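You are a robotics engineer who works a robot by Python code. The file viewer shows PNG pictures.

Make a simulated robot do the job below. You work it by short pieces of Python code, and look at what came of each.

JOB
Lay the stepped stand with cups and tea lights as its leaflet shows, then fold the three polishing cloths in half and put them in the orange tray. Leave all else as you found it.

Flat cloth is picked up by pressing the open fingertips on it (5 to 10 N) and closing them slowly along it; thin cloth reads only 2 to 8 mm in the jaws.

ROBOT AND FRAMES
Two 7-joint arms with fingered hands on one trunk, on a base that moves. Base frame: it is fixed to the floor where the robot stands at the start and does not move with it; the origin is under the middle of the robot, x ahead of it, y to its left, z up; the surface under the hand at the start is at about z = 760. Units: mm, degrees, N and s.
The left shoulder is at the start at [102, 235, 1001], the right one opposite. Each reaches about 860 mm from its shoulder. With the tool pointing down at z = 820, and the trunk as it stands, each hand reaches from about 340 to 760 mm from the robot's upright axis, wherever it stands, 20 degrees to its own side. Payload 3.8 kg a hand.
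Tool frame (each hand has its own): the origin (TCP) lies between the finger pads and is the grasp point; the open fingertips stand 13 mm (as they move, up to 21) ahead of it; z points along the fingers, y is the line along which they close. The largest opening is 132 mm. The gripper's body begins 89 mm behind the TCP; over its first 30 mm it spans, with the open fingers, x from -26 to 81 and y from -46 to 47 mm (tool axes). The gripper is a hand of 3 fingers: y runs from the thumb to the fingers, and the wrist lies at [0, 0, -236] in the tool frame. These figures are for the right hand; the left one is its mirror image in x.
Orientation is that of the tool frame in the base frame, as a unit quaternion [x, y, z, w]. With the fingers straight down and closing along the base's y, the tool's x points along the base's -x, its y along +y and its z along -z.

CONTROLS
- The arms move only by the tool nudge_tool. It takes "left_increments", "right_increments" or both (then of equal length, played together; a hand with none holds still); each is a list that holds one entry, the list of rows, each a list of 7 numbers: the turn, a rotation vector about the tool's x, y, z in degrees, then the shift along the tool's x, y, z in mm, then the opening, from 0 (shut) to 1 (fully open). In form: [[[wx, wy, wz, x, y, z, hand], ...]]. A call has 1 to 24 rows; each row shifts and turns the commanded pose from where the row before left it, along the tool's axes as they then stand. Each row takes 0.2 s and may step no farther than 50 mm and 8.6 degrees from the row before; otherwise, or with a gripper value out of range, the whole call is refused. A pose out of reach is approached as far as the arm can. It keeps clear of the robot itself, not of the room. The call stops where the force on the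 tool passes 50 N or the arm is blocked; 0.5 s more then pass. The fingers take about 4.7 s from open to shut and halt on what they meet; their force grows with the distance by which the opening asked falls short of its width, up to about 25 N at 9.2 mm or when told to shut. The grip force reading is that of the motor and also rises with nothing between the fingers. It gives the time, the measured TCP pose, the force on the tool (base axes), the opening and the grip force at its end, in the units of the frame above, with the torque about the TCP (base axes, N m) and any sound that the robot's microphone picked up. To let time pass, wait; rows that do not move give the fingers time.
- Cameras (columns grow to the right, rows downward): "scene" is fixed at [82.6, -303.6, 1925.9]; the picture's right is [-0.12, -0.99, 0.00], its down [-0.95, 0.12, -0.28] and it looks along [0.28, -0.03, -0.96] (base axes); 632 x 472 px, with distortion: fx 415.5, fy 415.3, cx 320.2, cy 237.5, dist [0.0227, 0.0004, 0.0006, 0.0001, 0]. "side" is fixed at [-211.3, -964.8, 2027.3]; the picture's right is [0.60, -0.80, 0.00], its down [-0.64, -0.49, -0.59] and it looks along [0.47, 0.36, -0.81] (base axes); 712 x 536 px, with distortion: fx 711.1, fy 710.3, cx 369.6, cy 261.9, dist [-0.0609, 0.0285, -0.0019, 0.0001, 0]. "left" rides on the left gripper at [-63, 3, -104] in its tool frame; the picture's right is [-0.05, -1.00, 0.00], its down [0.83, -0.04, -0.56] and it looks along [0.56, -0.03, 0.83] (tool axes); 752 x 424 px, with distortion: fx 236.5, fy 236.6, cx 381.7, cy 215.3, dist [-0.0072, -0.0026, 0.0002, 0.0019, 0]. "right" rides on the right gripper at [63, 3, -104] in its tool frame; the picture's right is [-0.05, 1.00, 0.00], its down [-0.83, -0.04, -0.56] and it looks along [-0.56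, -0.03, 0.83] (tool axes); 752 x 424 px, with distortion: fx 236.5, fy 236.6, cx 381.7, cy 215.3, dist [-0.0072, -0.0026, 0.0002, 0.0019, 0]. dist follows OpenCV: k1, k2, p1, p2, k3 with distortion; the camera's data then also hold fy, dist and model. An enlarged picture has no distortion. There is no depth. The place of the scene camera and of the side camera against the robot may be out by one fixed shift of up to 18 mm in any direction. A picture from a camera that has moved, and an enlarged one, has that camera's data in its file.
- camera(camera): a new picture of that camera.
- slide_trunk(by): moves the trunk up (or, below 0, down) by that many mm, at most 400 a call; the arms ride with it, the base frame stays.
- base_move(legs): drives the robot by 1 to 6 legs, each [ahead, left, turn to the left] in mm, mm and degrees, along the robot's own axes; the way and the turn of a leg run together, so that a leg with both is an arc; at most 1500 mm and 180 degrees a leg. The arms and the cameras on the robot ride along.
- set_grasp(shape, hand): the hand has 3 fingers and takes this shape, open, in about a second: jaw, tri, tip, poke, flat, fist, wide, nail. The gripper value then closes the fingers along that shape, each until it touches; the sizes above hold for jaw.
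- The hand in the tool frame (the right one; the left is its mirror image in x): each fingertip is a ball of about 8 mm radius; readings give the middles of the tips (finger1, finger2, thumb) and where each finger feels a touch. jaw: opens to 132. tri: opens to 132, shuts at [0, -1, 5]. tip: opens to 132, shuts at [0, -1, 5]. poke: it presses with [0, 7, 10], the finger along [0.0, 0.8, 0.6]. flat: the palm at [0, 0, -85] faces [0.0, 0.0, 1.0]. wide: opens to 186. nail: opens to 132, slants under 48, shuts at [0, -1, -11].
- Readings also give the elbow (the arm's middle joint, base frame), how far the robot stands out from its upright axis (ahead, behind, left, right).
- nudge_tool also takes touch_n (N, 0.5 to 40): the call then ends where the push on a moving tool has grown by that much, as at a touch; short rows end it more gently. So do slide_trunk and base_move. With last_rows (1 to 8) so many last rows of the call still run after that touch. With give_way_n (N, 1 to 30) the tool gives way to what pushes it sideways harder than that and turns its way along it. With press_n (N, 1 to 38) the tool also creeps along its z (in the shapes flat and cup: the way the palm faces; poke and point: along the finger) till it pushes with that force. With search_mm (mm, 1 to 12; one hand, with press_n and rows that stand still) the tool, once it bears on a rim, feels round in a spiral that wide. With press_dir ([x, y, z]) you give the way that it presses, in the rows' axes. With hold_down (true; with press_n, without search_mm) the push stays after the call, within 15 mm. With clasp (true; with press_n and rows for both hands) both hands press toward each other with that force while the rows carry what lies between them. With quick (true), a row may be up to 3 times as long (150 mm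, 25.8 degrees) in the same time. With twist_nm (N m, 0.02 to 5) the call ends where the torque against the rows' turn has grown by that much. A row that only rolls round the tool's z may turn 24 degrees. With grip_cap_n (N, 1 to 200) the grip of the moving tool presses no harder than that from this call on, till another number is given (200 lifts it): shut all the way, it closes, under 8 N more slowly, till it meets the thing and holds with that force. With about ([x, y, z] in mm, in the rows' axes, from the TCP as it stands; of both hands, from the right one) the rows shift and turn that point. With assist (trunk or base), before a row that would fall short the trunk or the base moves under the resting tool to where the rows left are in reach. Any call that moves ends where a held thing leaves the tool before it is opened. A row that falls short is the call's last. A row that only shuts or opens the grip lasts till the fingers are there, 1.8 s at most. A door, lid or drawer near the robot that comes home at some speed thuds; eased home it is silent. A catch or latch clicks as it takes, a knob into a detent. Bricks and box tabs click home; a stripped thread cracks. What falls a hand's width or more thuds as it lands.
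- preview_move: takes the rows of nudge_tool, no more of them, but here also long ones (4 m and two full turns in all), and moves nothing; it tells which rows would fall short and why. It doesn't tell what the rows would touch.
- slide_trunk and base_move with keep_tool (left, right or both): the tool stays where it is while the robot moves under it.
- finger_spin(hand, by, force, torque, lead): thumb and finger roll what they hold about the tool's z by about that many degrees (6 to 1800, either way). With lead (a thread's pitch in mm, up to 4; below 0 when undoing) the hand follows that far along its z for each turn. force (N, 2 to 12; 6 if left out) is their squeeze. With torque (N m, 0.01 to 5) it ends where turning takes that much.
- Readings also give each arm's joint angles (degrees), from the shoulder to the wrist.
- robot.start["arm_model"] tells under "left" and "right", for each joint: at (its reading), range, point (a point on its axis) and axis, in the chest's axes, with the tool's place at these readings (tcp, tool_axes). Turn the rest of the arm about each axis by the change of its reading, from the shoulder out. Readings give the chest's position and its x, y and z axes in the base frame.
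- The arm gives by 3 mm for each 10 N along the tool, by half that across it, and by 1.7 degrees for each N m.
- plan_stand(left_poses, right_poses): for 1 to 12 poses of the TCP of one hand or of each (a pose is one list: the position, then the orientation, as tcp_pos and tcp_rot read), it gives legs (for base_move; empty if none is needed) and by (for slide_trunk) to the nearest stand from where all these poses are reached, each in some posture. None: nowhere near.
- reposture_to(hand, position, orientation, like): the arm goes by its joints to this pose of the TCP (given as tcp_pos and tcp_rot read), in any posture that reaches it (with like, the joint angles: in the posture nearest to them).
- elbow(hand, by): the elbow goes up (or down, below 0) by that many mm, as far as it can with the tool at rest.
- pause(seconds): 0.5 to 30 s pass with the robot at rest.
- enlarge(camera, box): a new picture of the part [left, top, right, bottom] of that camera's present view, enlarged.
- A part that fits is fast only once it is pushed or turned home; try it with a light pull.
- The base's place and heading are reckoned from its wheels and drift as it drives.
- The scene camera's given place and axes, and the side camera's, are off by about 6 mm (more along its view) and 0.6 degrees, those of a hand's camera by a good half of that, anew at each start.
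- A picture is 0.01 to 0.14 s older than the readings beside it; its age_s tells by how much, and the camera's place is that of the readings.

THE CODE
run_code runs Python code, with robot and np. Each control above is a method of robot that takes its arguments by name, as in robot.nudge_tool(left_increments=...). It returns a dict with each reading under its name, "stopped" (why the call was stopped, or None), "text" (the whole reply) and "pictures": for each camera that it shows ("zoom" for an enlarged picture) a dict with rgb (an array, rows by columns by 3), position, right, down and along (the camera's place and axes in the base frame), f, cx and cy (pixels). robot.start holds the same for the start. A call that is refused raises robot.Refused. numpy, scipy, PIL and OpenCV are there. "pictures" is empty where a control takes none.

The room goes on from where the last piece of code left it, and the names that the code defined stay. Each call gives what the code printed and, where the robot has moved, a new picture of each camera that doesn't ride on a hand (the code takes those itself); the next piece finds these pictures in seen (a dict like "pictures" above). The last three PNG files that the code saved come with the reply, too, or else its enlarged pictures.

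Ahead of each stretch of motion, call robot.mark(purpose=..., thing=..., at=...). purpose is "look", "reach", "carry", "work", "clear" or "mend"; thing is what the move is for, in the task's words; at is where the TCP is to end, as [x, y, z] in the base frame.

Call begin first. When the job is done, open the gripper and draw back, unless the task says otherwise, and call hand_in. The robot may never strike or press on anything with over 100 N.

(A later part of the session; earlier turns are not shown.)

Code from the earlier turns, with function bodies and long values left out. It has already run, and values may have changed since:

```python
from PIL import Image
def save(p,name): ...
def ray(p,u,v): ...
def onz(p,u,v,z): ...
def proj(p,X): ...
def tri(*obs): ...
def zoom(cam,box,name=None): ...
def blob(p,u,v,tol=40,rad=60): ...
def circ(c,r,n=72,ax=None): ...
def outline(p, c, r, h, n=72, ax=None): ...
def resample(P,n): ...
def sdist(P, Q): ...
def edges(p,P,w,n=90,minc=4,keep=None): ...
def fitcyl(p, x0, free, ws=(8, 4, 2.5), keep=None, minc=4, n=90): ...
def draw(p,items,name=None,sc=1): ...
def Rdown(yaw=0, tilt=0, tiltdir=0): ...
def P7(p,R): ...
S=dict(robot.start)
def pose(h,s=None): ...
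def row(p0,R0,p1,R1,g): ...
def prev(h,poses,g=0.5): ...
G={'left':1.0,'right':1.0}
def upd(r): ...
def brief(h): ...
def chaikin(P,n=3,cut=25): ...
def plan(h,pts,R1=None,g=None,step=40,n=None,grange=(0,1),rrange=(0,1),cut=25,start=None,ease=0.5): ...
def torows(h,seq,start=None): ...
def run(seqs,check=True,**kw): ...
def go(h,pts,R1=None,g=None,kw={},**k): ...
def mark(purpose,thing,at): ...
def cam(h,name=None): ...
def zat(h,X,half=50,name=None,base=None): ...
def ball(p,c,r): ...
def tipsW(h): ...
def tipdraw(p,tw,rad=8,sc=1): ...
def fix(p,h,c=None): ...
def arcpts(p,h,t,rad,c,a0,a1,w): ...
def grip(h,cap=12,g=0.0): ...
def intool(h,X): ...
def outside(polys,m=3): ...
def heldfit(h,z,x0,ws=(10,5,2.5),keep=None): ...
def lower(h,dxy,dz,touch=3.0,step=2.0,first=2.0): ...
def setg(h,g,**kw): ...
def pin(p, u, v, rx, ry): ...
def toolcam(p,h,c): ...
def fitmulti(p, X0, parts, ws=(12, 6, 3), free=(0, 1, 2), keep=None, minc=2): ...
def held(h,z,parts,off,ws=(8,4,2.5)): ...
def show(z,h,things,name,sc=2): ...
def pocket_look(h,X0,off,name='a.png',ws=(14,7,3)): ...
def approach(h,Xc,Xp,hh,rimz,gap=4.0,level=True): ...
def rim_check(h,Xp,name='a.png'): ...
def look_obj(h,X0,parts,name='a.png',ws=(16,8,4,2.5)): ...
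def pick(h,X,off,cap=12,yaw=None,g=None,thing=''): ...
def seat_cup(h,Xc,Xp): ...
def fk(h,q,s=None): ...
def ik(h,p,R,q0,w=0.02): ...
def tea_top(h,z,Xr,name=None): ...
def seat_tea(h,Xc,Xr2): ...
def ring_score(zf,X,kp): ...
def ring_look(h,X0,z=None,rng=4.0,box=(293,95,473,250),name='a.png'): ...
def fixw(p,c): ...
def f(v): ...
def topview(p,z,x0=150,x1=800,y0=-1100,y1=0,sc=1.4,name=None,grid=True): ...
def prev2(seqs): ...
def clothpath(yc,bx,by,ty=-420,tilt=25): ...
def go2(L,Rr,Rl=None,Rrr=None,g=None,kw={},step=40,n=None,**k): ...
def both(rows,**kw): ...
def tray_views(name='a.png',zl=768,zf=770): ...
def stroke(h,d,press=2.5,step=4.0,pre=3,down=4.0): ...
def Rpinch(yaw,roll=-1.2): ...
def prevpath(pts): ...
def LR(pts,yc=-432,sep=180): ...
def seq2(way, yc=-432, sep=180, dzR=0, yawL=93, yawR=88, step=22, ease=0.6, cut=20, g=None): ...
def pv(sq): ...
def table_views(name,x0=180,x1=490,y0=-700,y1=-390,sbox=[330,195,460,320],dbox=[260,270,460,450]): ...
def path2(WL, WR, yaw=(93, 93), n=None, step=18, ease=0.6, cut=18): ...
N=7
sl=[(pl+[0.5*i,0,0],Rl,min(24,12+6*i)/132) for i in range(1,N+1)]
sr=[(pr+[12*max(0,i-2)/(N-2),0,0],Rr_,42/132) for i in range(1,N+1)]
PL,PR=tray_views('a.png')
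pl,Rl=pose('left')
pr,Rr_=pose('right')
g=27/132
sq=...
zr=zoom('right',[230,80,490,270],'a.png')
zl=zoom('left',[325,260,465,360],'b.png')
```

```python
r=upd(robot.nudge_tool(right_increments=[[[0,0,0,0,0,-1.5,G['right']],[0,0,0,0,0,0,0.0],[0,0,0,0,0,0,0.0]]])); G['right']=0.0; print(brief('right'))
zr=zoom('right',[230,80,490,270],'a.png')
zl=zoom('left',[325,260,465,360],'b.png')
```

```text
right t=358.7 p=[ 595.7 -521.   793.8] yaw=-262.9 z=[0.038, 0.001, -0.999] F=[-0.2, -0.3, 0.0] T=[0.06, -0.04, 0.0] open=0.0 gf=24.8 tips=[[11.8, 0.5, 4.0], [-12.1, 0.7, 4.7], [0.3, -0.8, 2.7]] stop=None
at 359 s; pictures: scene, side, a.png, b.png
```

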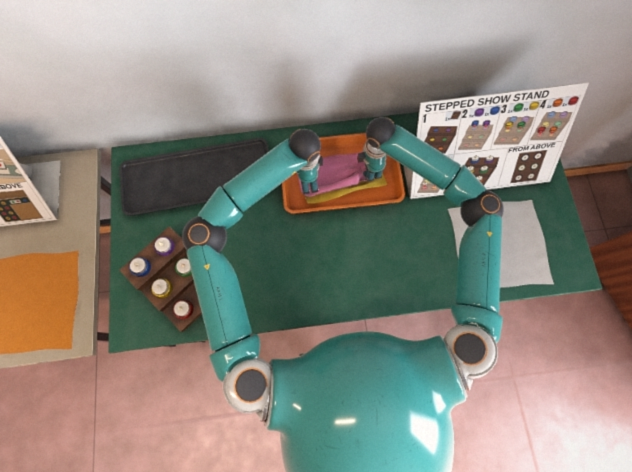

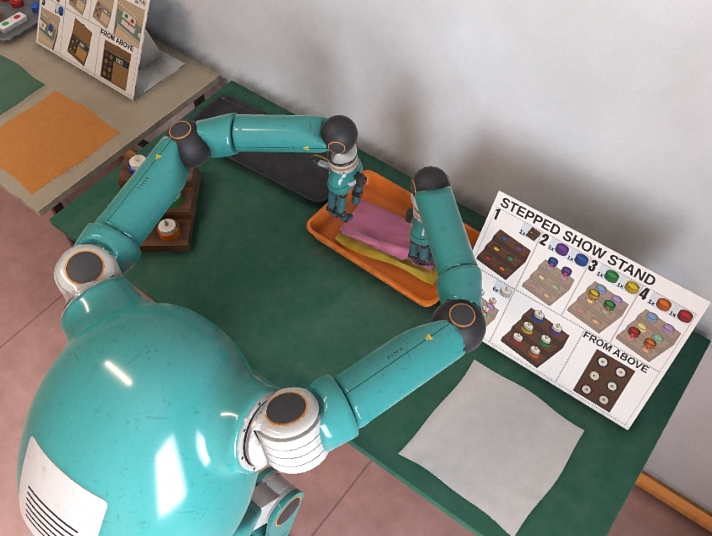

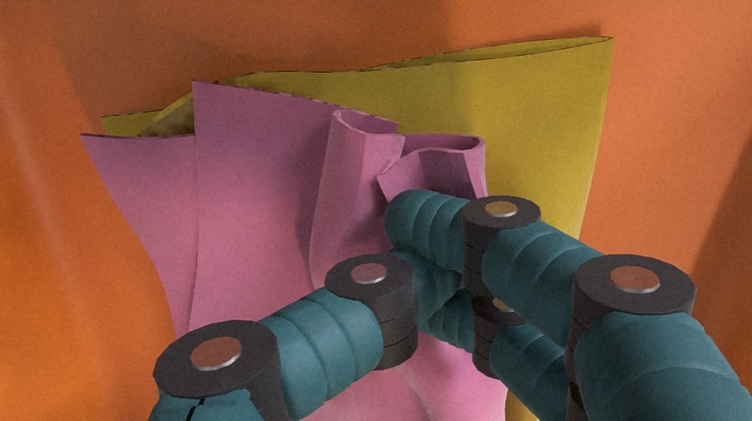

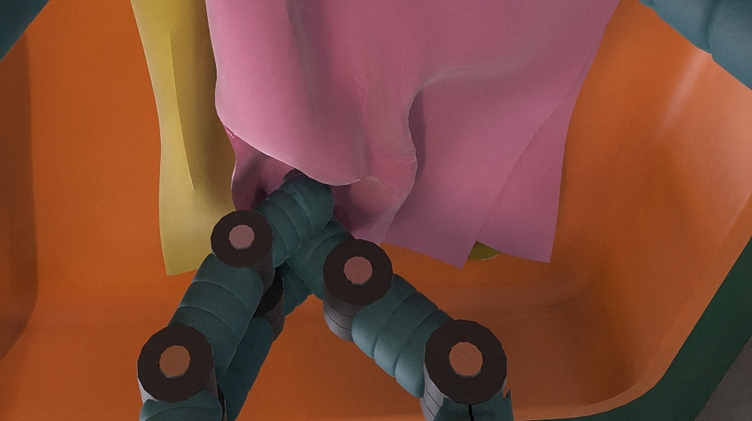

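```python
go('right',[np.array([600,-519,820.])],Rdown(97,2,0),step=9,ease=0.6)
zr=zoom('right',[230,80,490,270],'b.png')
zl=zoom('left',[325,260,465,360],'c.png')
PL,PR=tray_views('a.png')
```

```text
right t=360.2 p=[ 600.5 -518.4  820.1] yaw=-263.0 z=[0.027, -0.005, -1.0] F=[0.3, -0.3, -0.2] T=[0.05, 0.06, 0.01] open=0.0 gf=4.3 tips=[[12.2, 1.1, 5.0], [-12.0, 4.0, 6.0], [0.1, -1.8, 2.9]] stop=None
at 361 s; pictures: scene, side, b.png, c.png, a.png
```

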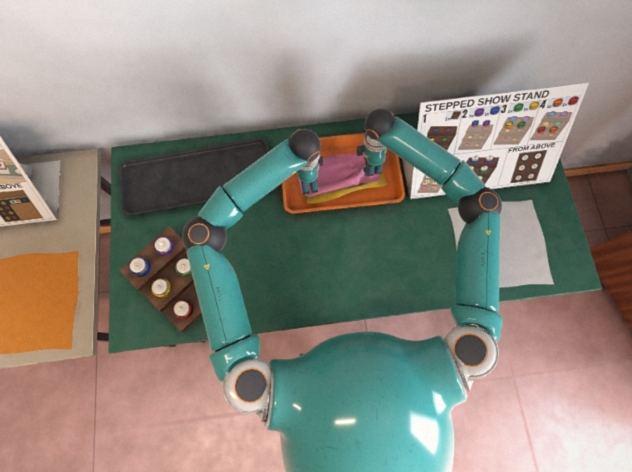

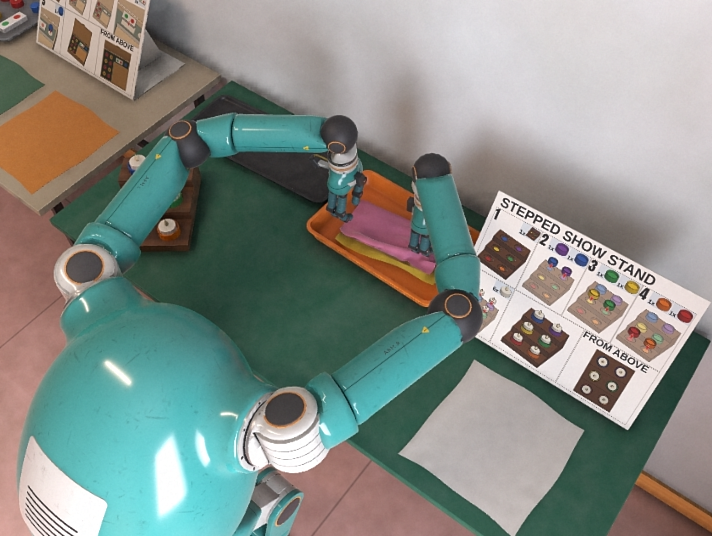

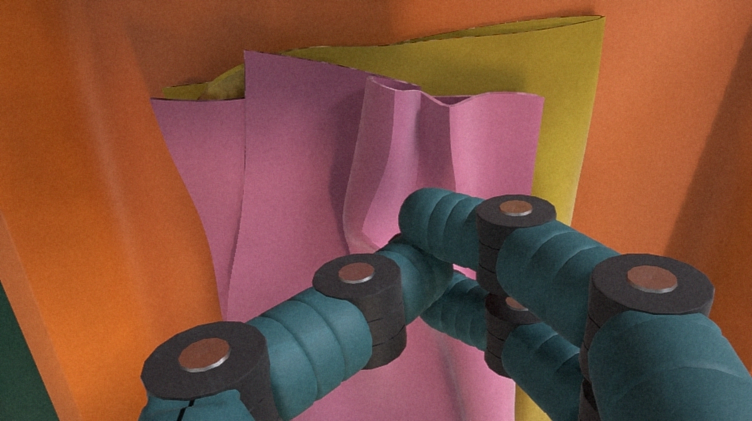

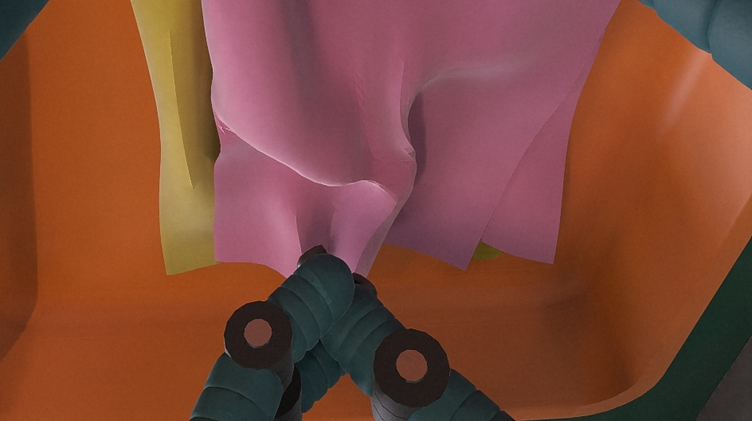

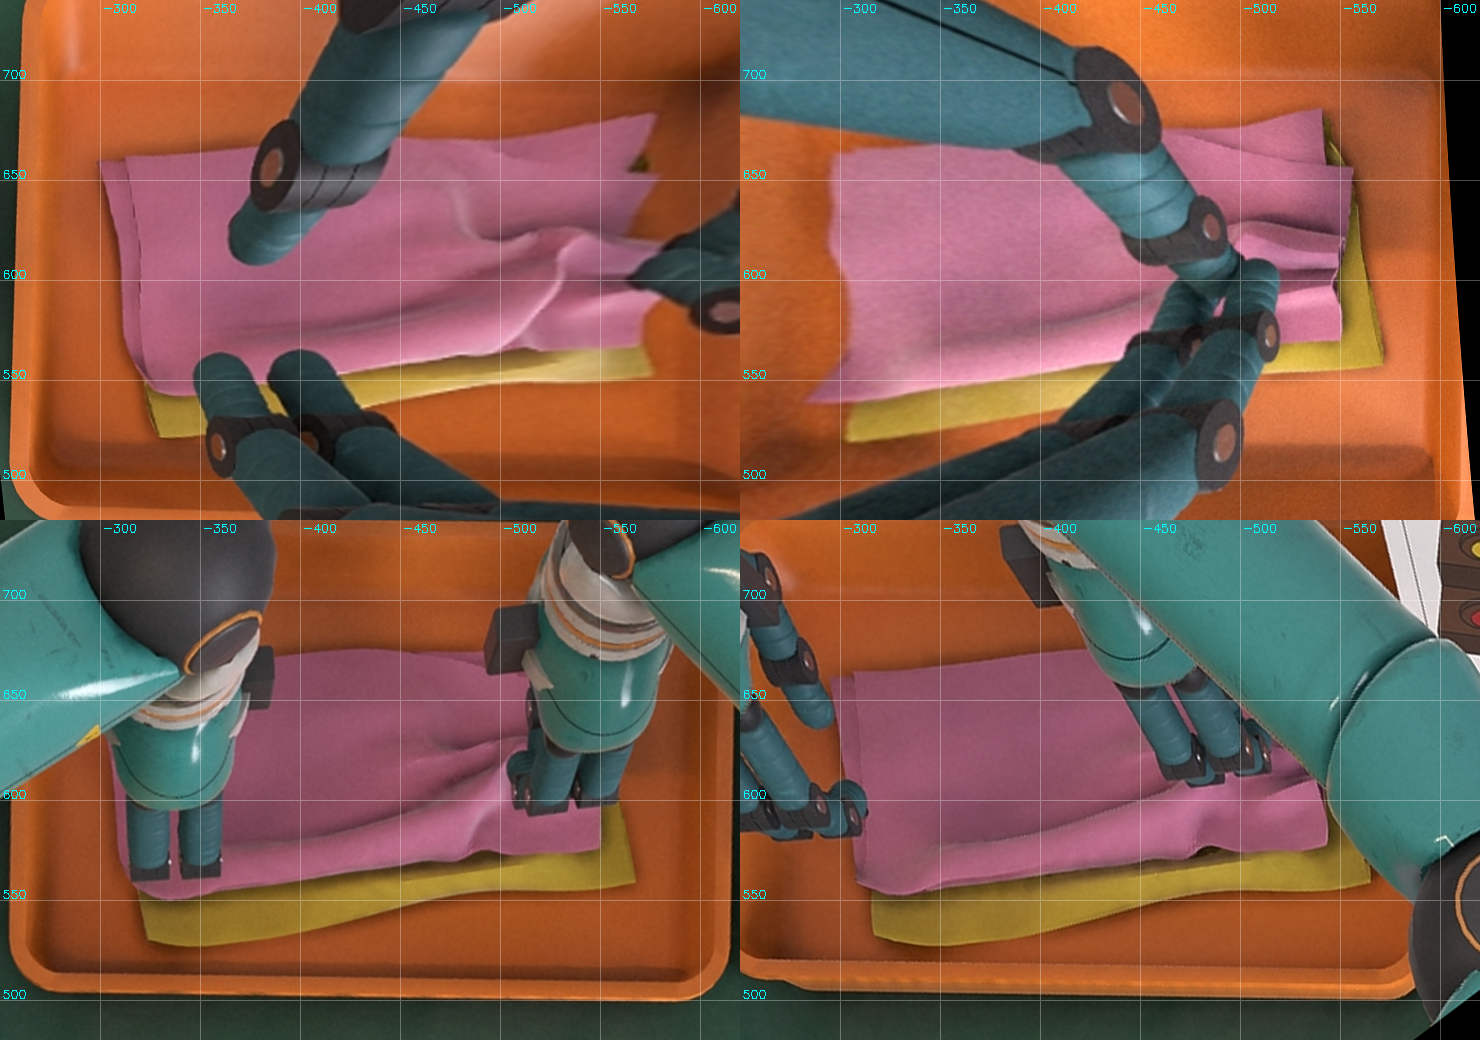

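```python
mark('mend','pink polishing cloth',[614,-524,791])
g=42/132
setg('right',g)
go('right',[np.array([613,-524,812.]),np.array([614,-524,796.])],Rpinch(95,0.2),step=9,cut=5,ease=0.7)
bT=np.array(S['right_wrist_torque']); bF=np.array(S['right_ft_force'])
r=upd(robot.nudge_tool(right_increments=[[[0,0,0,0,0,1.5,g]]*2+[[0,0,0,0,0,0,g]]*4],press_n=3)); print(brief('right'))
dT=np.array(S['right_wrist_torque'])-bT; dF=np.array(S['right_ft_force'])-bF
print('cop x',-dT[1]/dF[2]*1000,'corr',-(dT[1]-0.17*dF[0])/dF[2]*1000,dF,S['right_mean force'])
zr=zoom('right',[230,80,490,270],'b.png')
zl=zoom('left',[325,260,465,360],'c.png')
```

```text
right t=362.0 p=[ 600.4 -518.6  820. ] yaw=-262.9 z=[0.029, -0.007, -1.0] F=[0.4, -0.3, -0.2] T=[0.05, 0.08, 0.01] open=45.1 gf=0.1 tips=[[12.6, 30.9, 4.8], [-12.4, 29.7, 5.3], [0.4, -32.0, 4.2]] stop=None
right t=363.6 p=[ 613.8 -523.5  796.1] yaw=-265.4 z=[0.001, 0.007, -1.0] F=[0.1, -0.3, -0.4] T=[0.06, 0.03, 0.01] open=43.1 gf=0.1 tips=[[11.8, 29.2, 5.2], [-12.4, 29.2, 5.4], [-0.4, -30.9, 4.1]] stop=None
right t=365.1 p=[ 613.5 -524.1  785.7] yaw=-265.2 z=[0.003, 0.006, -1.0] F=[0.3, -0.2, 1.0] T=[-0.01, 0.1, 0.01] open=43.1 gf=0.0 tips=[[11.8, 29.2, 5.2], [-12.4, 29.2, 5.4], [-0.4, -30.9, 4.1]] stop=None
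cop x -50.00000000000001 corr -25.71428571428572 [0.2 0.1 1.4] [0.23, -0.13, 0.14]
at 365 s; pictures: scene, side, b.png, c.png
```

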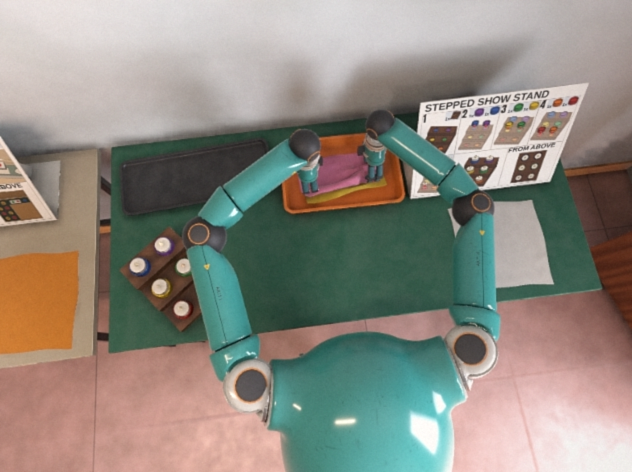

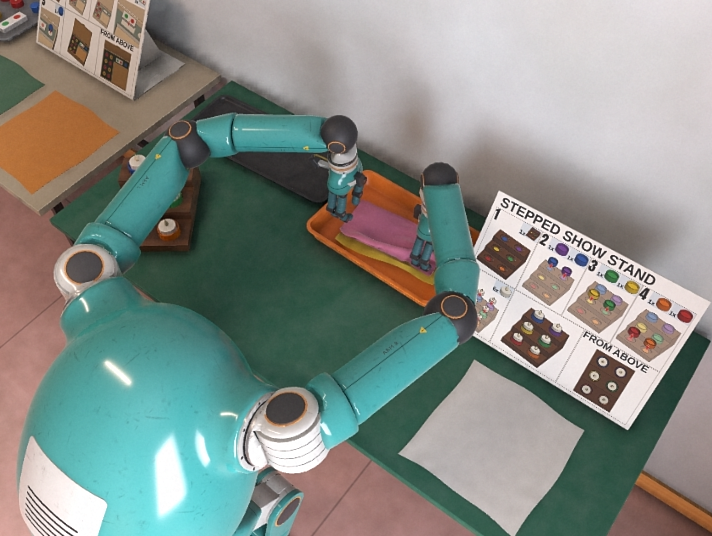

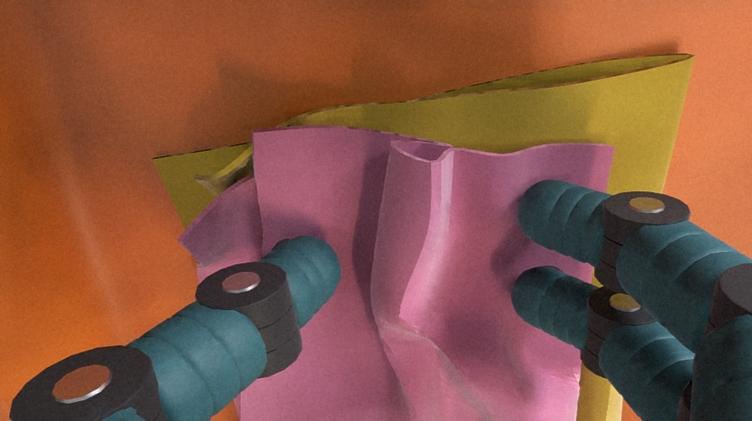

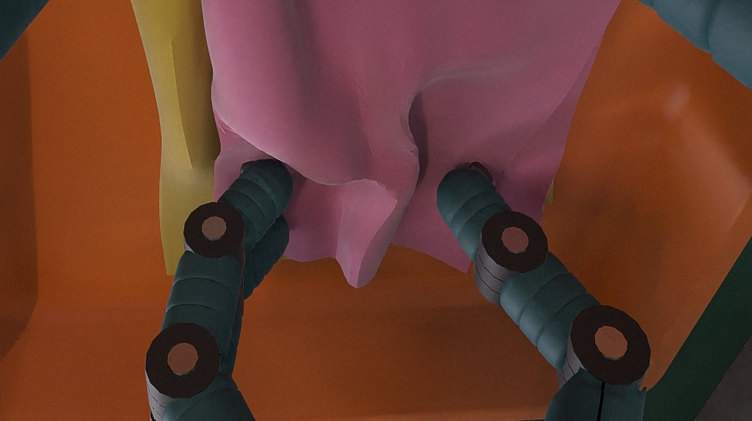

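```python
r=upd(robot.nudge_tool(right_increments=[[[-0.3,0,0,0,0,0,g]]+[[0,0,0,0,0,0,g]]*2],press_n=3)); print(brief('right'))
dT=np.array(S['right_wrist_torque'])-bT; dF=np.array(S['right_ft_force'])-bF
cop=-(dT[1]-0.1*dF[0])/dF[2]*1000; print('cop',cop,dF)
if dF[2]>2 and -27<cop<10:
    g2=68/132
    rows=[[0,0,0,0,-1.2,0,g2]]*5+[[0,0,0,0,0,-10,g2],[0,0,0,0,0,-14,g2],[0,0,0,0,0,-10,g2]]
    r=upd(robot.nudge_tool(right_increments=[rows])); G['right']=g2; print(brief('right'))
    PL,PR=tray_views('a.png')
zr=zoom('right',[230,80,490,270],'b.png')
zl=zoom('left',[325,260,465,360],'c.png')
```

```text
right t=366.2 p=[ 613.3 -524.3  785.1] yaw=-265.2 z=[0.001, 0.004, -1.0] F=[0.0, -0.2, 3.3] T=[-0.05, 0.09, 0.02] open=42.6 gf=0.0 tips=[[11.8, 29.2, 5.2], [-12.4, 29.2, 5.4], [-0.4, -30.9, 4.1]] stop=None
cop -18.918918918918923 [-0.1  0.1  3.7]
right t=368.6 p=[ 619.9 -523.8  818.1] yaw=-265.2 z=[0.003, 0.006, -1.0] F=[0.5, 0.1, -0.4] T=[-0.01, 0.1, -0.01] open=66.1 gf=0.1 tips=[[12.6, 40.8, 5.0], [-12.0, 42.0, 6.2], [0.1, -42.3, 3.8]] stop=None
at 369 s; pictures: scene, side, a.png, b.png, c.png
```

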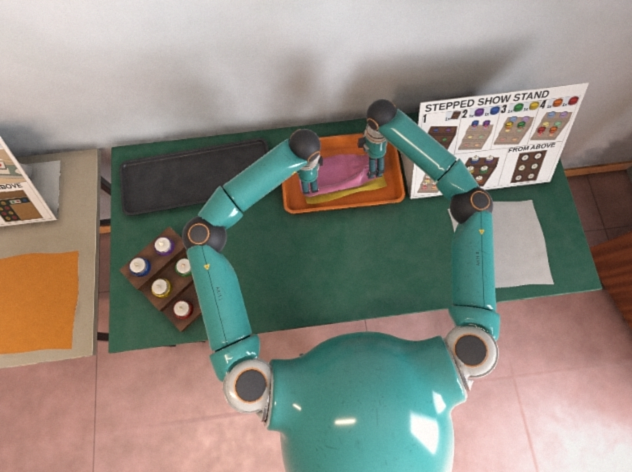

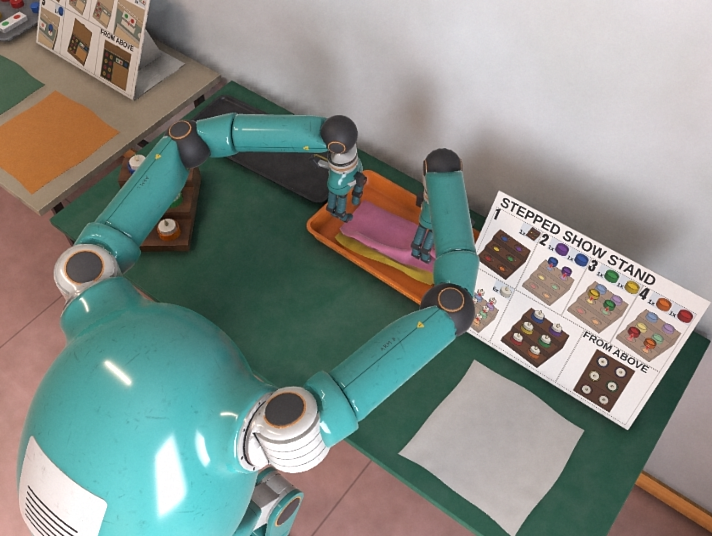

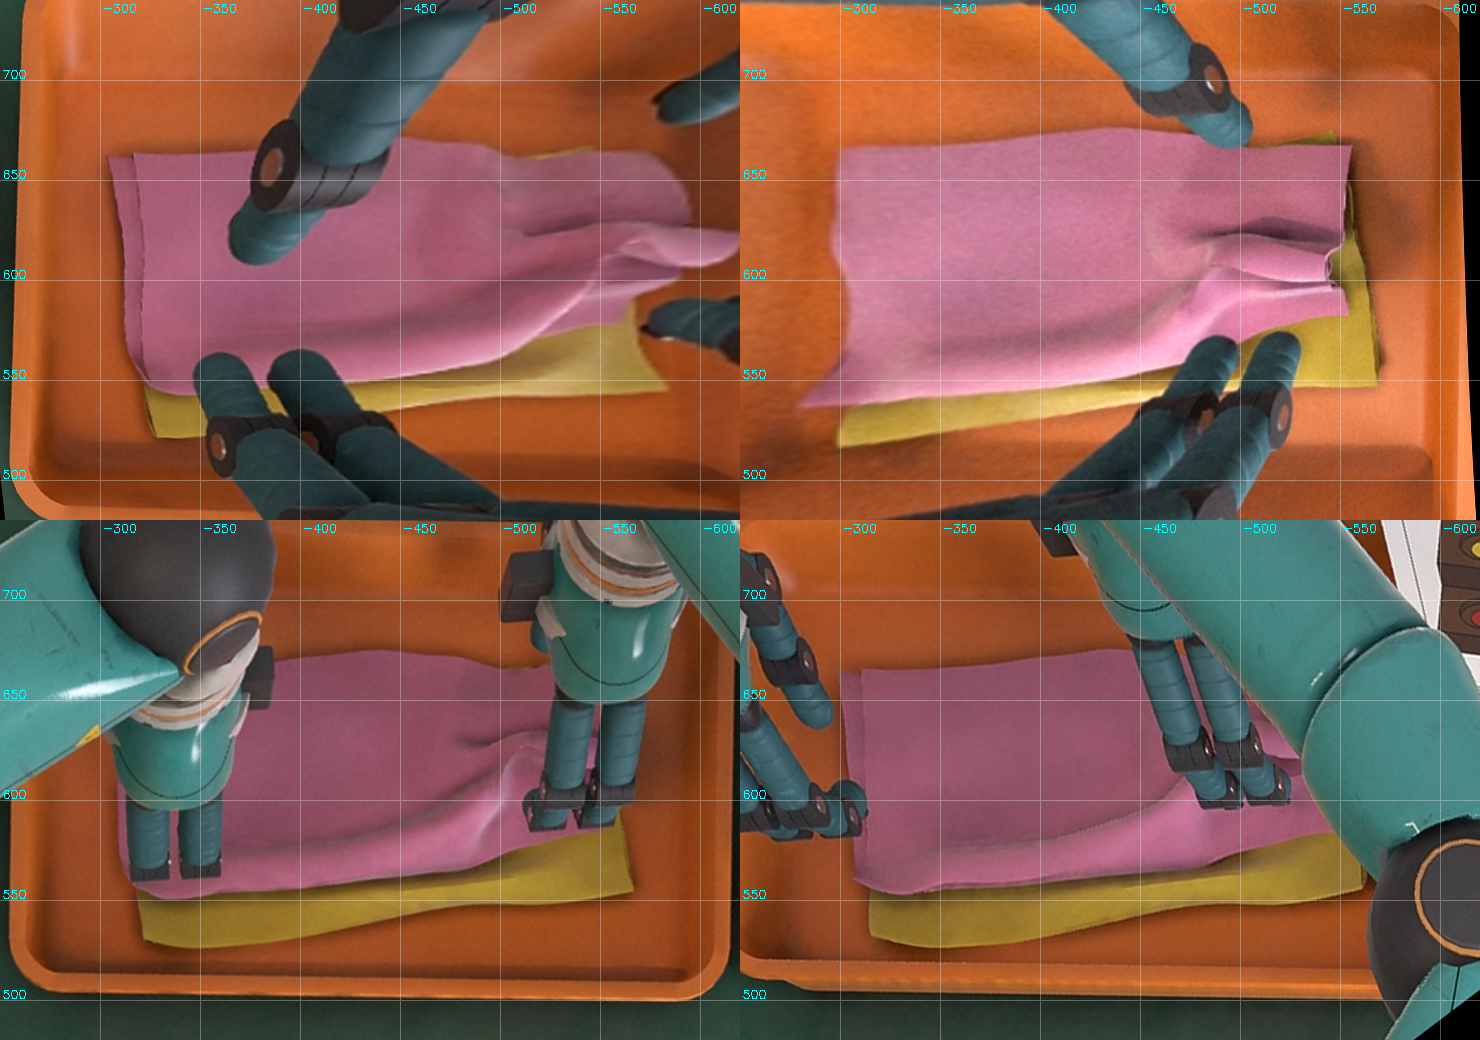

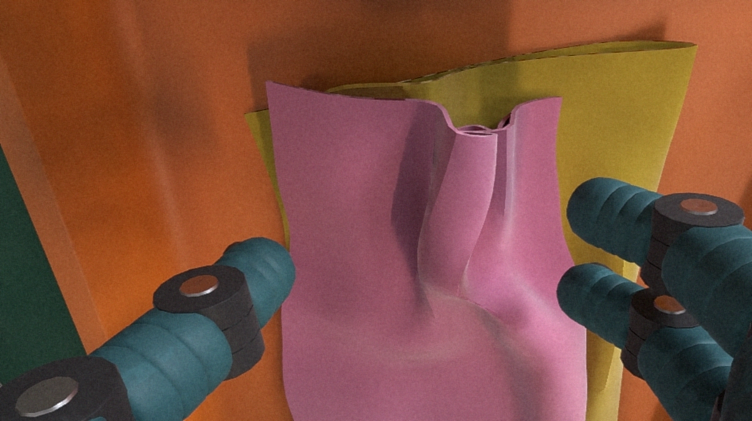

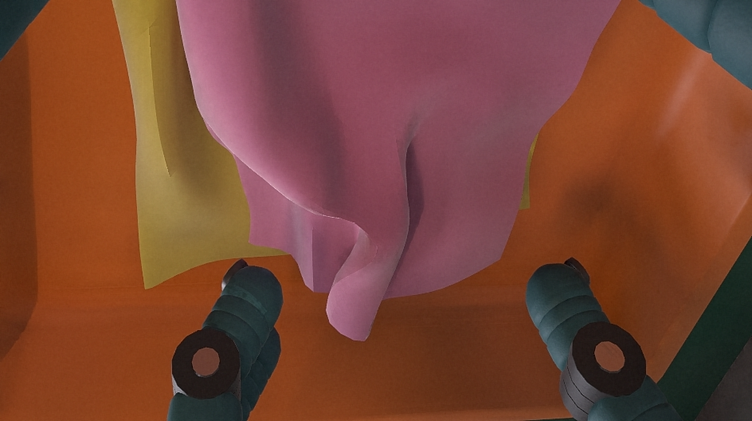

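```python
g=62/132
mark('reach','white polishing cloth',[334,-854,835])
L=[np.array([520,-380,868.]),np.array([380,-490,862.]),np.array([309,-546,835.])]
Rr=[np.array([600,-523,868.]),np.array([430,-570,868.]),np.array([306,-739,835.])]
sq={'left':plan('left',L,Rpinch(88.7,-0.6),g=g,n=15,cut=30,grange=(0,0.7)),'right':plan('right',Rr,Rpinch(88.7,-0.3),g=g,n=15,cut=30,grange=(0,0.7))}
print(max(np.linalg.norm(np.diff([s[0] for s in sq[h]],axis=0),axis=1).max() for h in sq))
run(sq)
r=upd(robot.base_move(legs=[[27,-213,0]])); print(r['stopped'],S['robot x, y, heading']); print(brief('left')); print(brief('right'))
PL,PR=table_views('a.png',y0=-1010,y1=-700,sbox=[440,180,570,305],dbox=[390,345,600,535])
zs=zoom('scene',[270,120,420,225],'b.png')
```

```text
35.252001634786
left t=372.2 p=[ 308.9 -545.4  833.8] yaw=88.9 z=[-0.006, 0.006, -1.0] F=[0.6, 0.3, -0.1] T=[-0.05, 0.09, 0.0] open=61.0 gf=0.1 tips=[[-12.2, 38.3, 5.9], [12.3, 37.7, 4.8], [0.2, -39.8, 4.0]] stop=None
right t=372.2 p=[ 305.9 -739.   836.6] yaw=88.7 z=[-0.011, -0.003, -1.0] F=[0.6, 0.2, -0.4] T=[-0.01, 0.11, -0.01] open=62.2 gf=0.0 tips=[[12.1, 38.4, 4.6], [-12.5, 38.0, 4.9], [0.2, -39.9, 4.0]] stop=None
None [-14.1, -601.7, 0.2]
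left t=374.7 p=[ 337.3 -756.9  834.2] yaw=88.9 z=[-0.006, 0.006, -1.0] F=[0.2, 0.1, 0.3] T=[0.0, 0.02, -0.01] open=61.0 gf=0.1 tips=[[-12.2, 38.3, 5.9], [12.3, 37.7, 4.8], [0.2, -39.8, 4.0]] stop=None
right t=374.7 p=[ 334.4 -950.5  836.8] yaw=88.9 z=[-0.009, -0.003, -1.0] F=[0.3, -0.1, -0.4] T=[0.02, 0.04, 0.0] open=62.2 gf=0.1 tips=[[12.1, 38.4, 4.6], [-12.5, 38.0, 4.9], [0.2, -39.9, 4.0]] stop=None
at 375 s; pictures: scene, side, a.png, b.png
```

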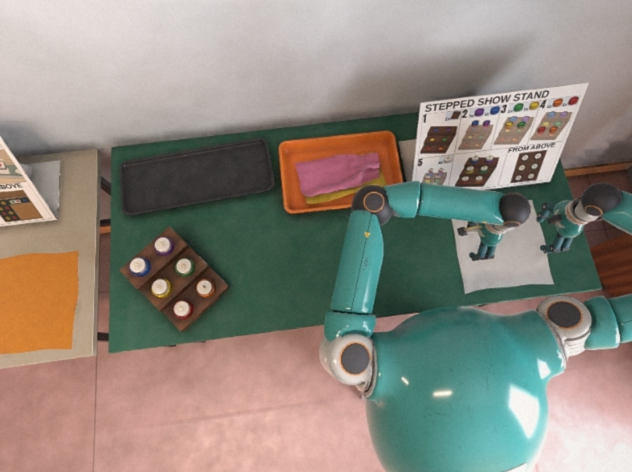

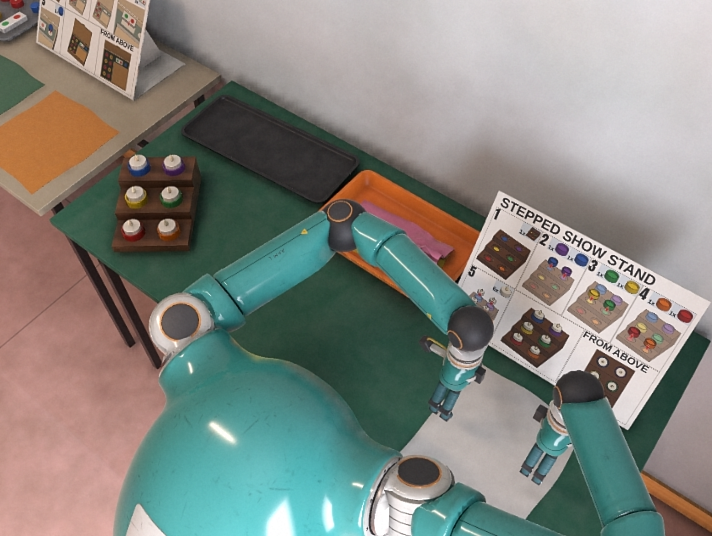

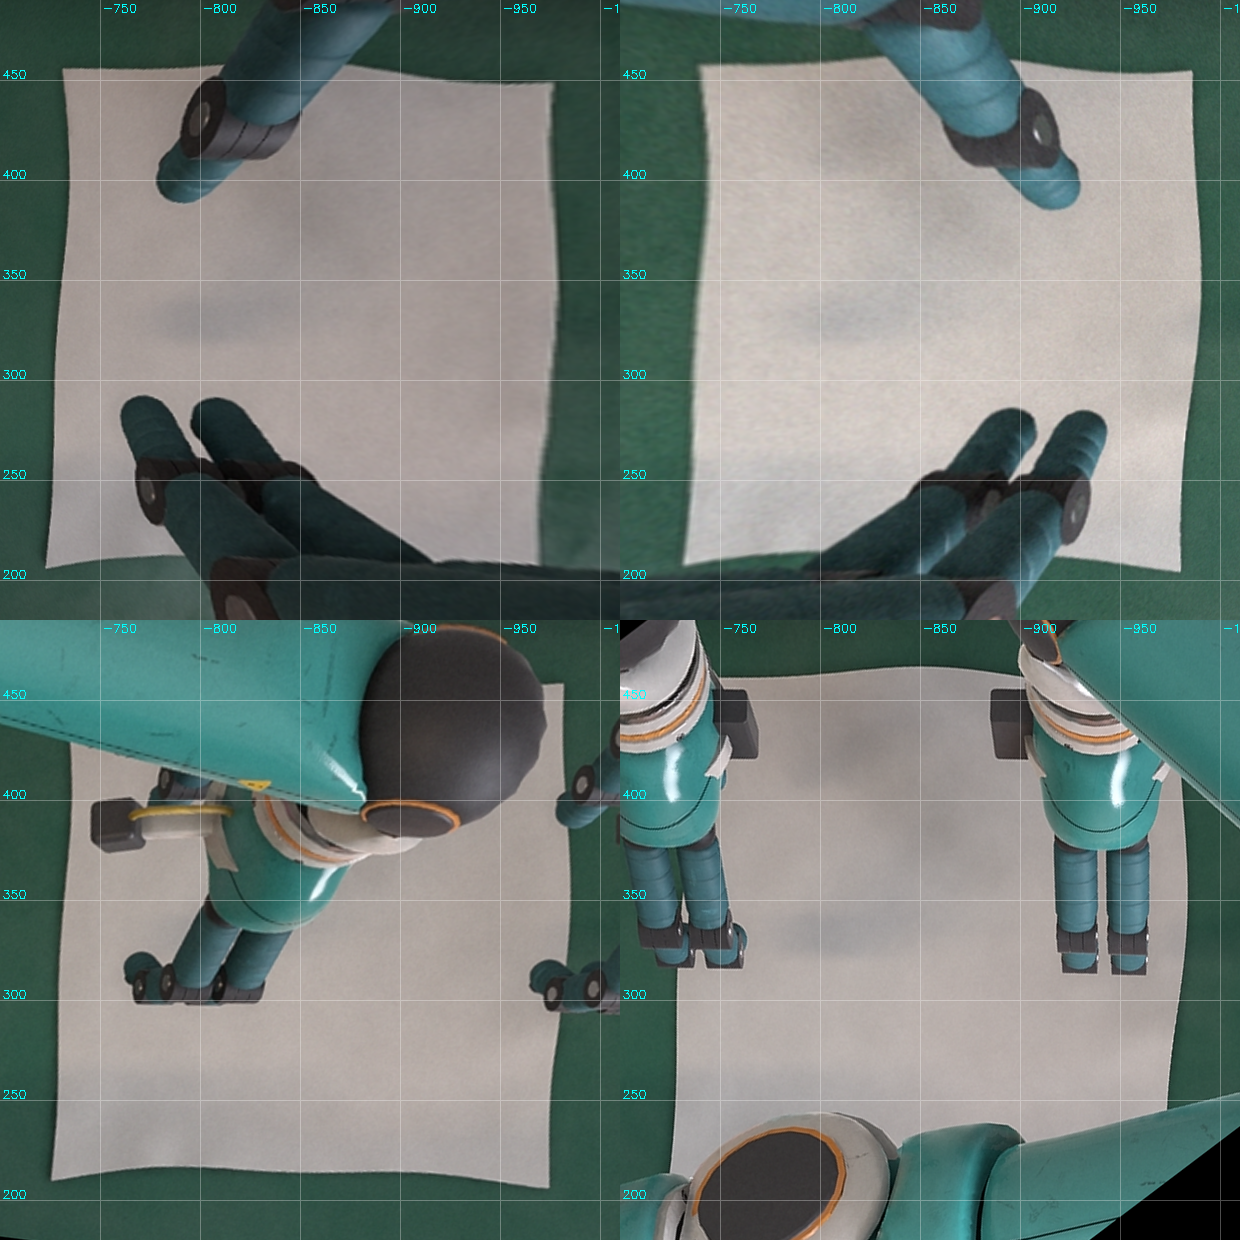

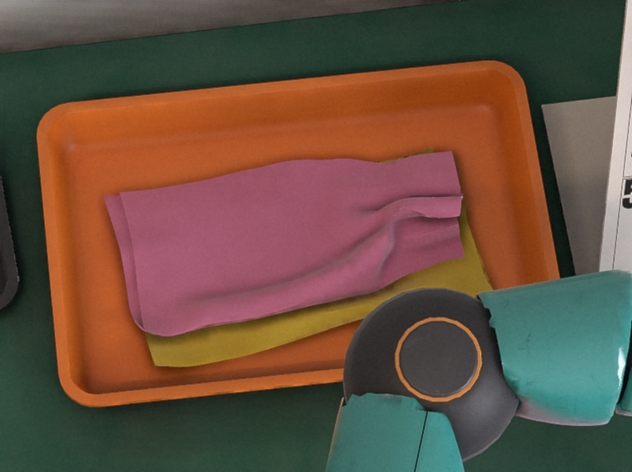

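```python
mark('reach','white polishing cloth',[329,-858,777])
go2([np.array([330.3,-761,784.])],[np.array([328.3,-955,784.])],Rpinch(88.6,-0.7),Rpinch(88.6,-0.3),step=18,ease=0.7)
base_T={h:np.array(S[h+'_wrist_torque']) for h in('left','right')}; base_F={h:np.array(S[h+'_ft_force']) for h in('left','right')}
both([[0,0,0,0,0,2,g]]*2+[[0,0,0,0,0,0,g]]*4,press_n=8)
def cops():
    for h in('left','right'):
        dT=np.array(S[h+'_wrist_torque'])-base_T[h]; dF=np.array(S[h+'_ft_force'])-base_F[h]
        print(h,'cop x',round(-dT[1]/dF[2]*1000,1),'corr',round(-(dT[1]-0.17*dF[0])/dF[2]*1000,1),'cop y',round(dT[0]/dF[2]*1000,1),dF)
cops()
```

```text
left t=376.2 p=[ 330.5 -761.7  783.7] yaw=88.5 z=[-0.01, -0.001, -1.0] F=[0.4, 0.3, -0.1] T=[-0.04, 0.07, -0.01] open=61.0 gf=0.1 tips=[[-12.2, 38.3, 5.9], [12.3, 37.7, 4.8], [0.2, -39.8, 4.0]] stop=None
right t=376.2 p=[ 328.2 -955.5  784.4] yaw=88.9 z=[-0.01, -0.004, -1.0] F=[0.4, 0.0, -0.3] T=[0.01, 0.08, 0.01] open=62.2 gf=0.1 tips=[[12.1, 38.4, 4.6], [-12.5, 38.0, 4.9], [0.2, -39.9, 4.0]] stop=None
left t=377.6 p=[ 330.3 -761.8  777.3] yaw=88.5 z=[-0.01, -0.001, -1.0] F=[1.4, 0.9, 7.6] T=[0.02, 0.2, -0.03] open=61.6 gf=0.1 tips=[[-11.9, 38.5, 4.9], [11.7, 38.9, 5.4], [0.2, -39.8, 4.0]] stop=None None
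right t=377.6 p=[ 328.1 -955.7  776.1] yaw=88.9 z=[-0.009, -0.006, -1.0] F=[0.3, -0.8, 9.2] T=[-0.01, 0.14, 0.02] open=62.2 gf=0.2 tips=[[12.1, 38.4, 4.6], [-12.5, 38.0, 4.9], [0.2, -39.9, 4.0]] stop=None None
left cop x -16.9 corr 5.2 cop y 7.8 [1.  0.6 7.7]
right cop x -6.3 corr -8.1 cop y -2.1 [-0.1 -0.8  9.5]
at 378 s; pictures: scene, side
```

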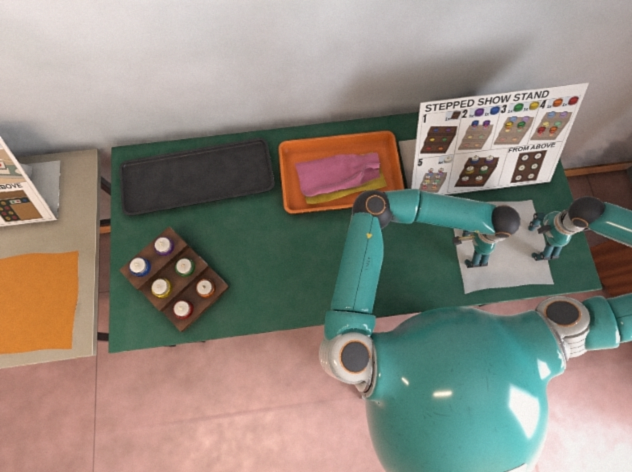

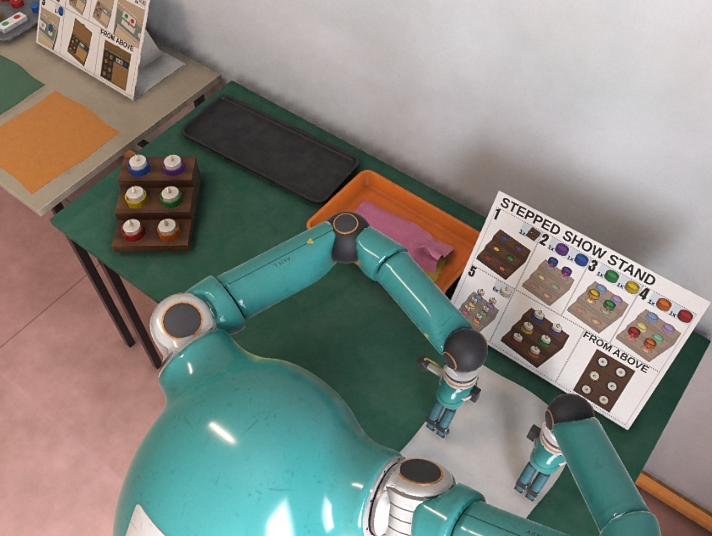

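```python
mark('work','white polishing cloth',[329,-858,777])
r=both([[0,0,0,0,0,0,(62-4*i)/132] for i in range(1,7)],press_n=8)
PL,PR=table_views('a.png',y0=-1010,y1=-700,sbox=[440,180,570,305],dbox=[390,345,600,535])
a=zoom('left',[270,100,490,260]); b=zoom('right',[270,100,490,260]); Image.fromarray(np.vstack([a['rgb'],b['rgb']])).save('b.png')
```

```text
left t=379.0 p=[ 327.6 -761.8  777.1] yaw=88.4 z=[-0.021, -0.001, -1.0] F=[-0.6, 0.4, 2.3] T=[-0.04, 0.17, 0.01] open=40.3 gf=3.3 tips=[[-12.4, 27.8, 5.4], [11.4, 27.3, 3.4], [-0.2, -26.6, 4.0]] stop=stopped in row 2 (right hand): the held thing left the tool; the commanded pose is now the measured one None
right t=379.0 p=[ 326.1 -955.2  775.8] yaw=88.8 z=[-0.013, -0.007, -1.0] F=[-1.2, -0.2, 6.0] T=[0.01, 0.04, 0.03] open=53.8 gf=0.1 tips=[[12.1, 34.5, 5.7], [-11.9, 36.2, 4.9], [0.2, -34.8, 2.8]] stop=stopped in row 2 (right hand): the held thing left the tool; the commanded pose is now the measured one None
at 379 s; pictures: scene, side, a.png, b.png
```

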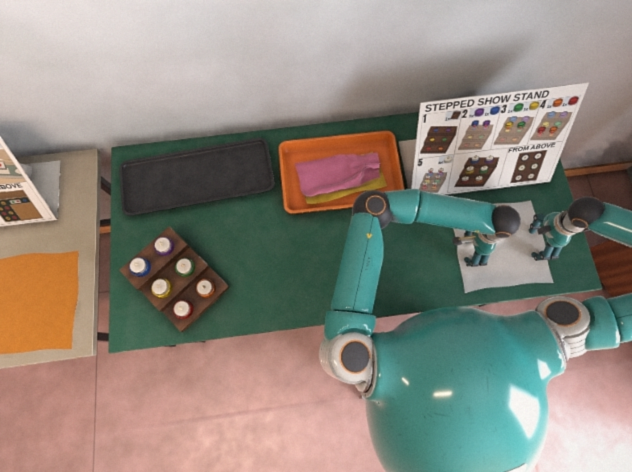

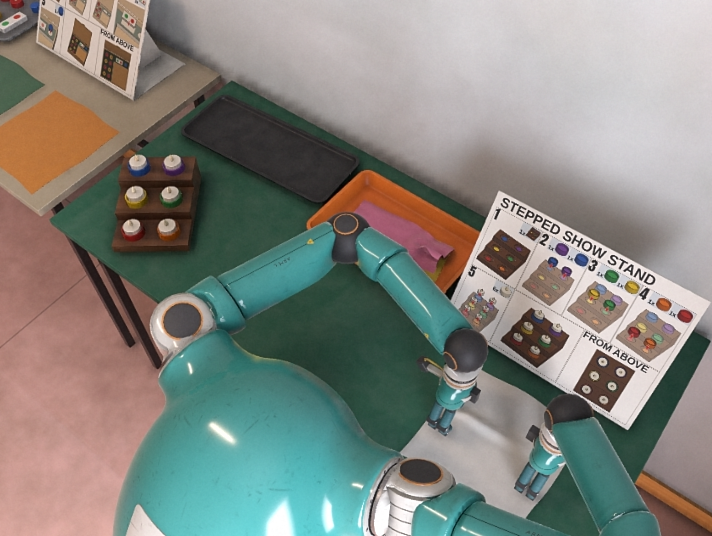

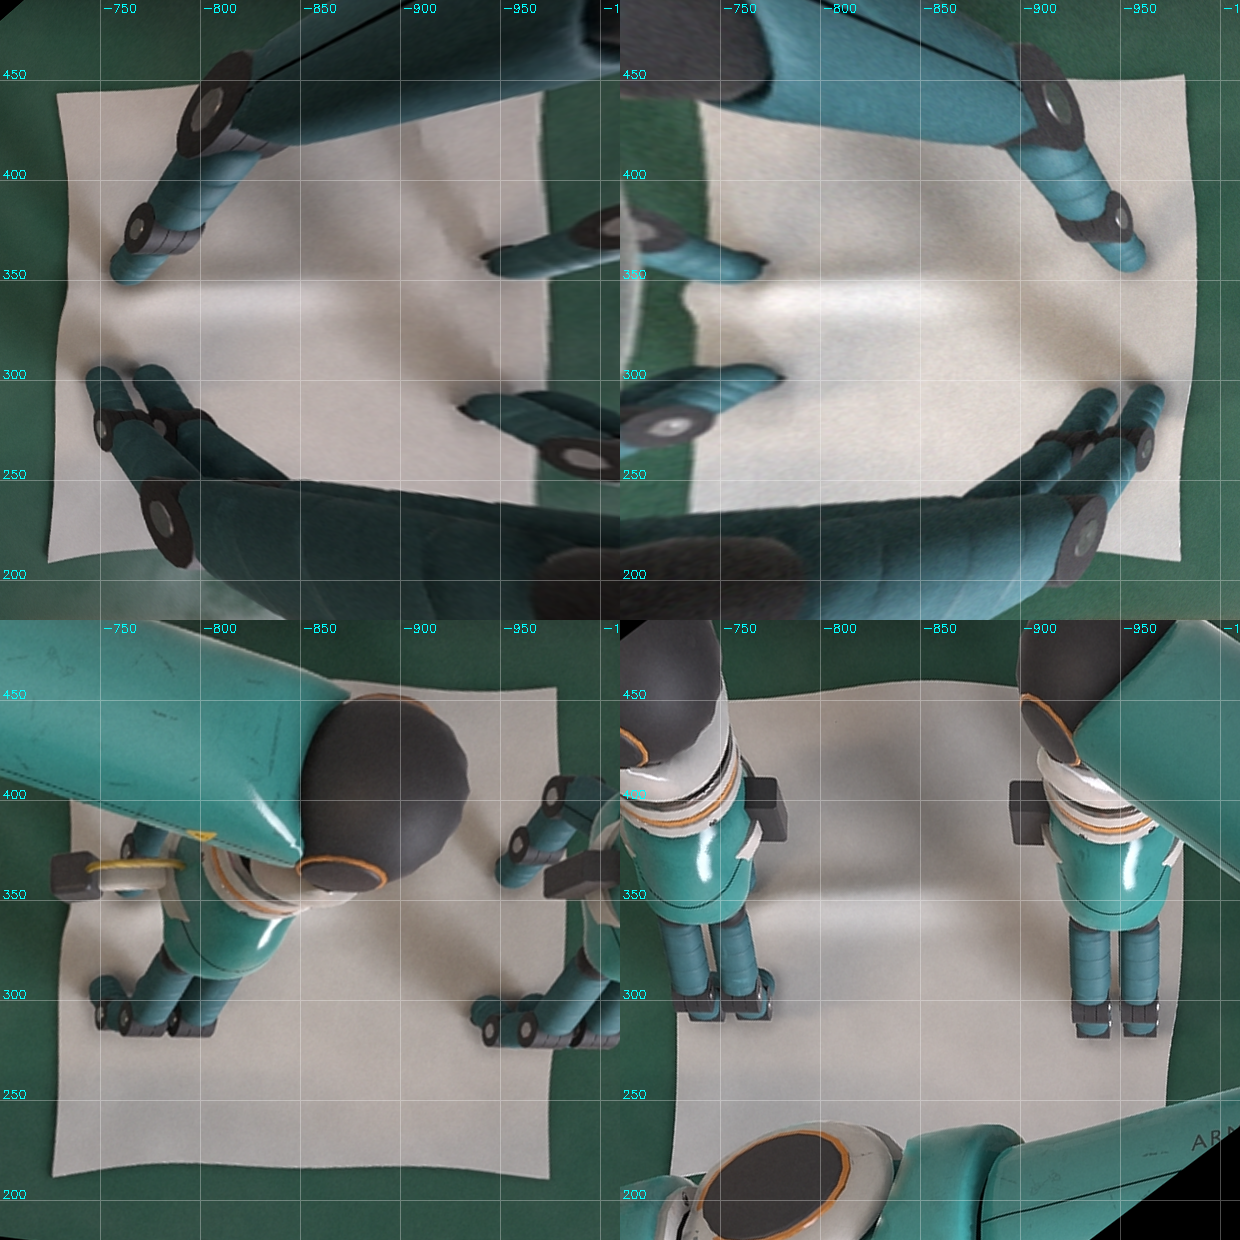

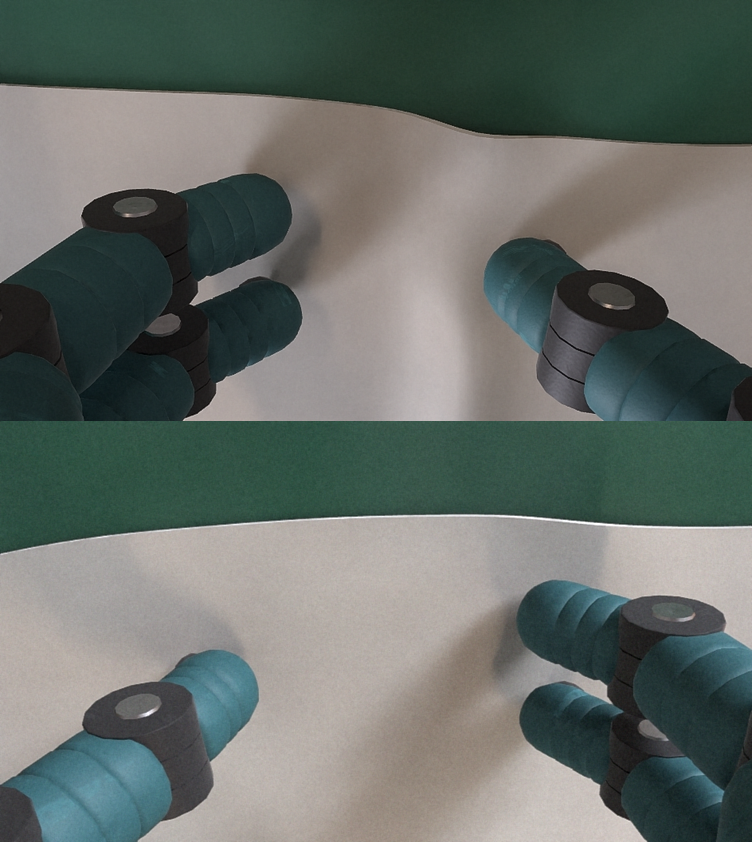

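```python
gl=S['left_opening']/132; gr=57.5/132
r=upd(robot.nudge_tool(left_increments=[[[0,0,0,0,0,0.5,gl]]+[[0,0,0,0,0,0,gl]]*3],right_increments=[[[0,0,0,0,0,0.1,gr]]+[[0,0,0,0,0,0,gr]]*3],press_n=8))
G['left']=gl; G['right']=gr
print(brief('left')); print(brief('right')); cops()
a=zoom('left',[270,100,490,260]); b=zoom('right',[270,100,490,260]); Image.fromarray(np.vstack([a['rgb'],b['rgb']])).save('b.png')
```

```text
left t=380.4 p=[ 327.4 -761.8  776.9] yaw=88.4 z=[-0.021, -0.001, -1.0] F=[-0.9, -0.1, 6.4] T=[0.06, 0.16, 0.01] open=42.3 gf=1.1 tips=[[-12.4, 27.8, 5.4], [12.7, 27.4, 5.8], [0.3, -28.6, 4.1]] stop=None
right t=380.4 p=[ 326.5 -955.1  775.1] yaw=88.8 z=[-0.01, -0.007, -1.0] F=[0.4, 1.2, 6.1] T=[0.02, 0.02, -0.01] open=40.9 gf=3.5 tips=[[10.9, 25.1, 3.8], [-12.3, 22.7, 4.8], [-0.2, -26.9, 2.5]] stop=None
left cop x -13.8 corr -47.8 cop y 15.4 [-1.3 -0.4  6.5]
right cop x 9.4 corr 9.4 cop y 1.6 [0.  1.2 6.4]
at 380 s; pictures: scene, side, b.png
```

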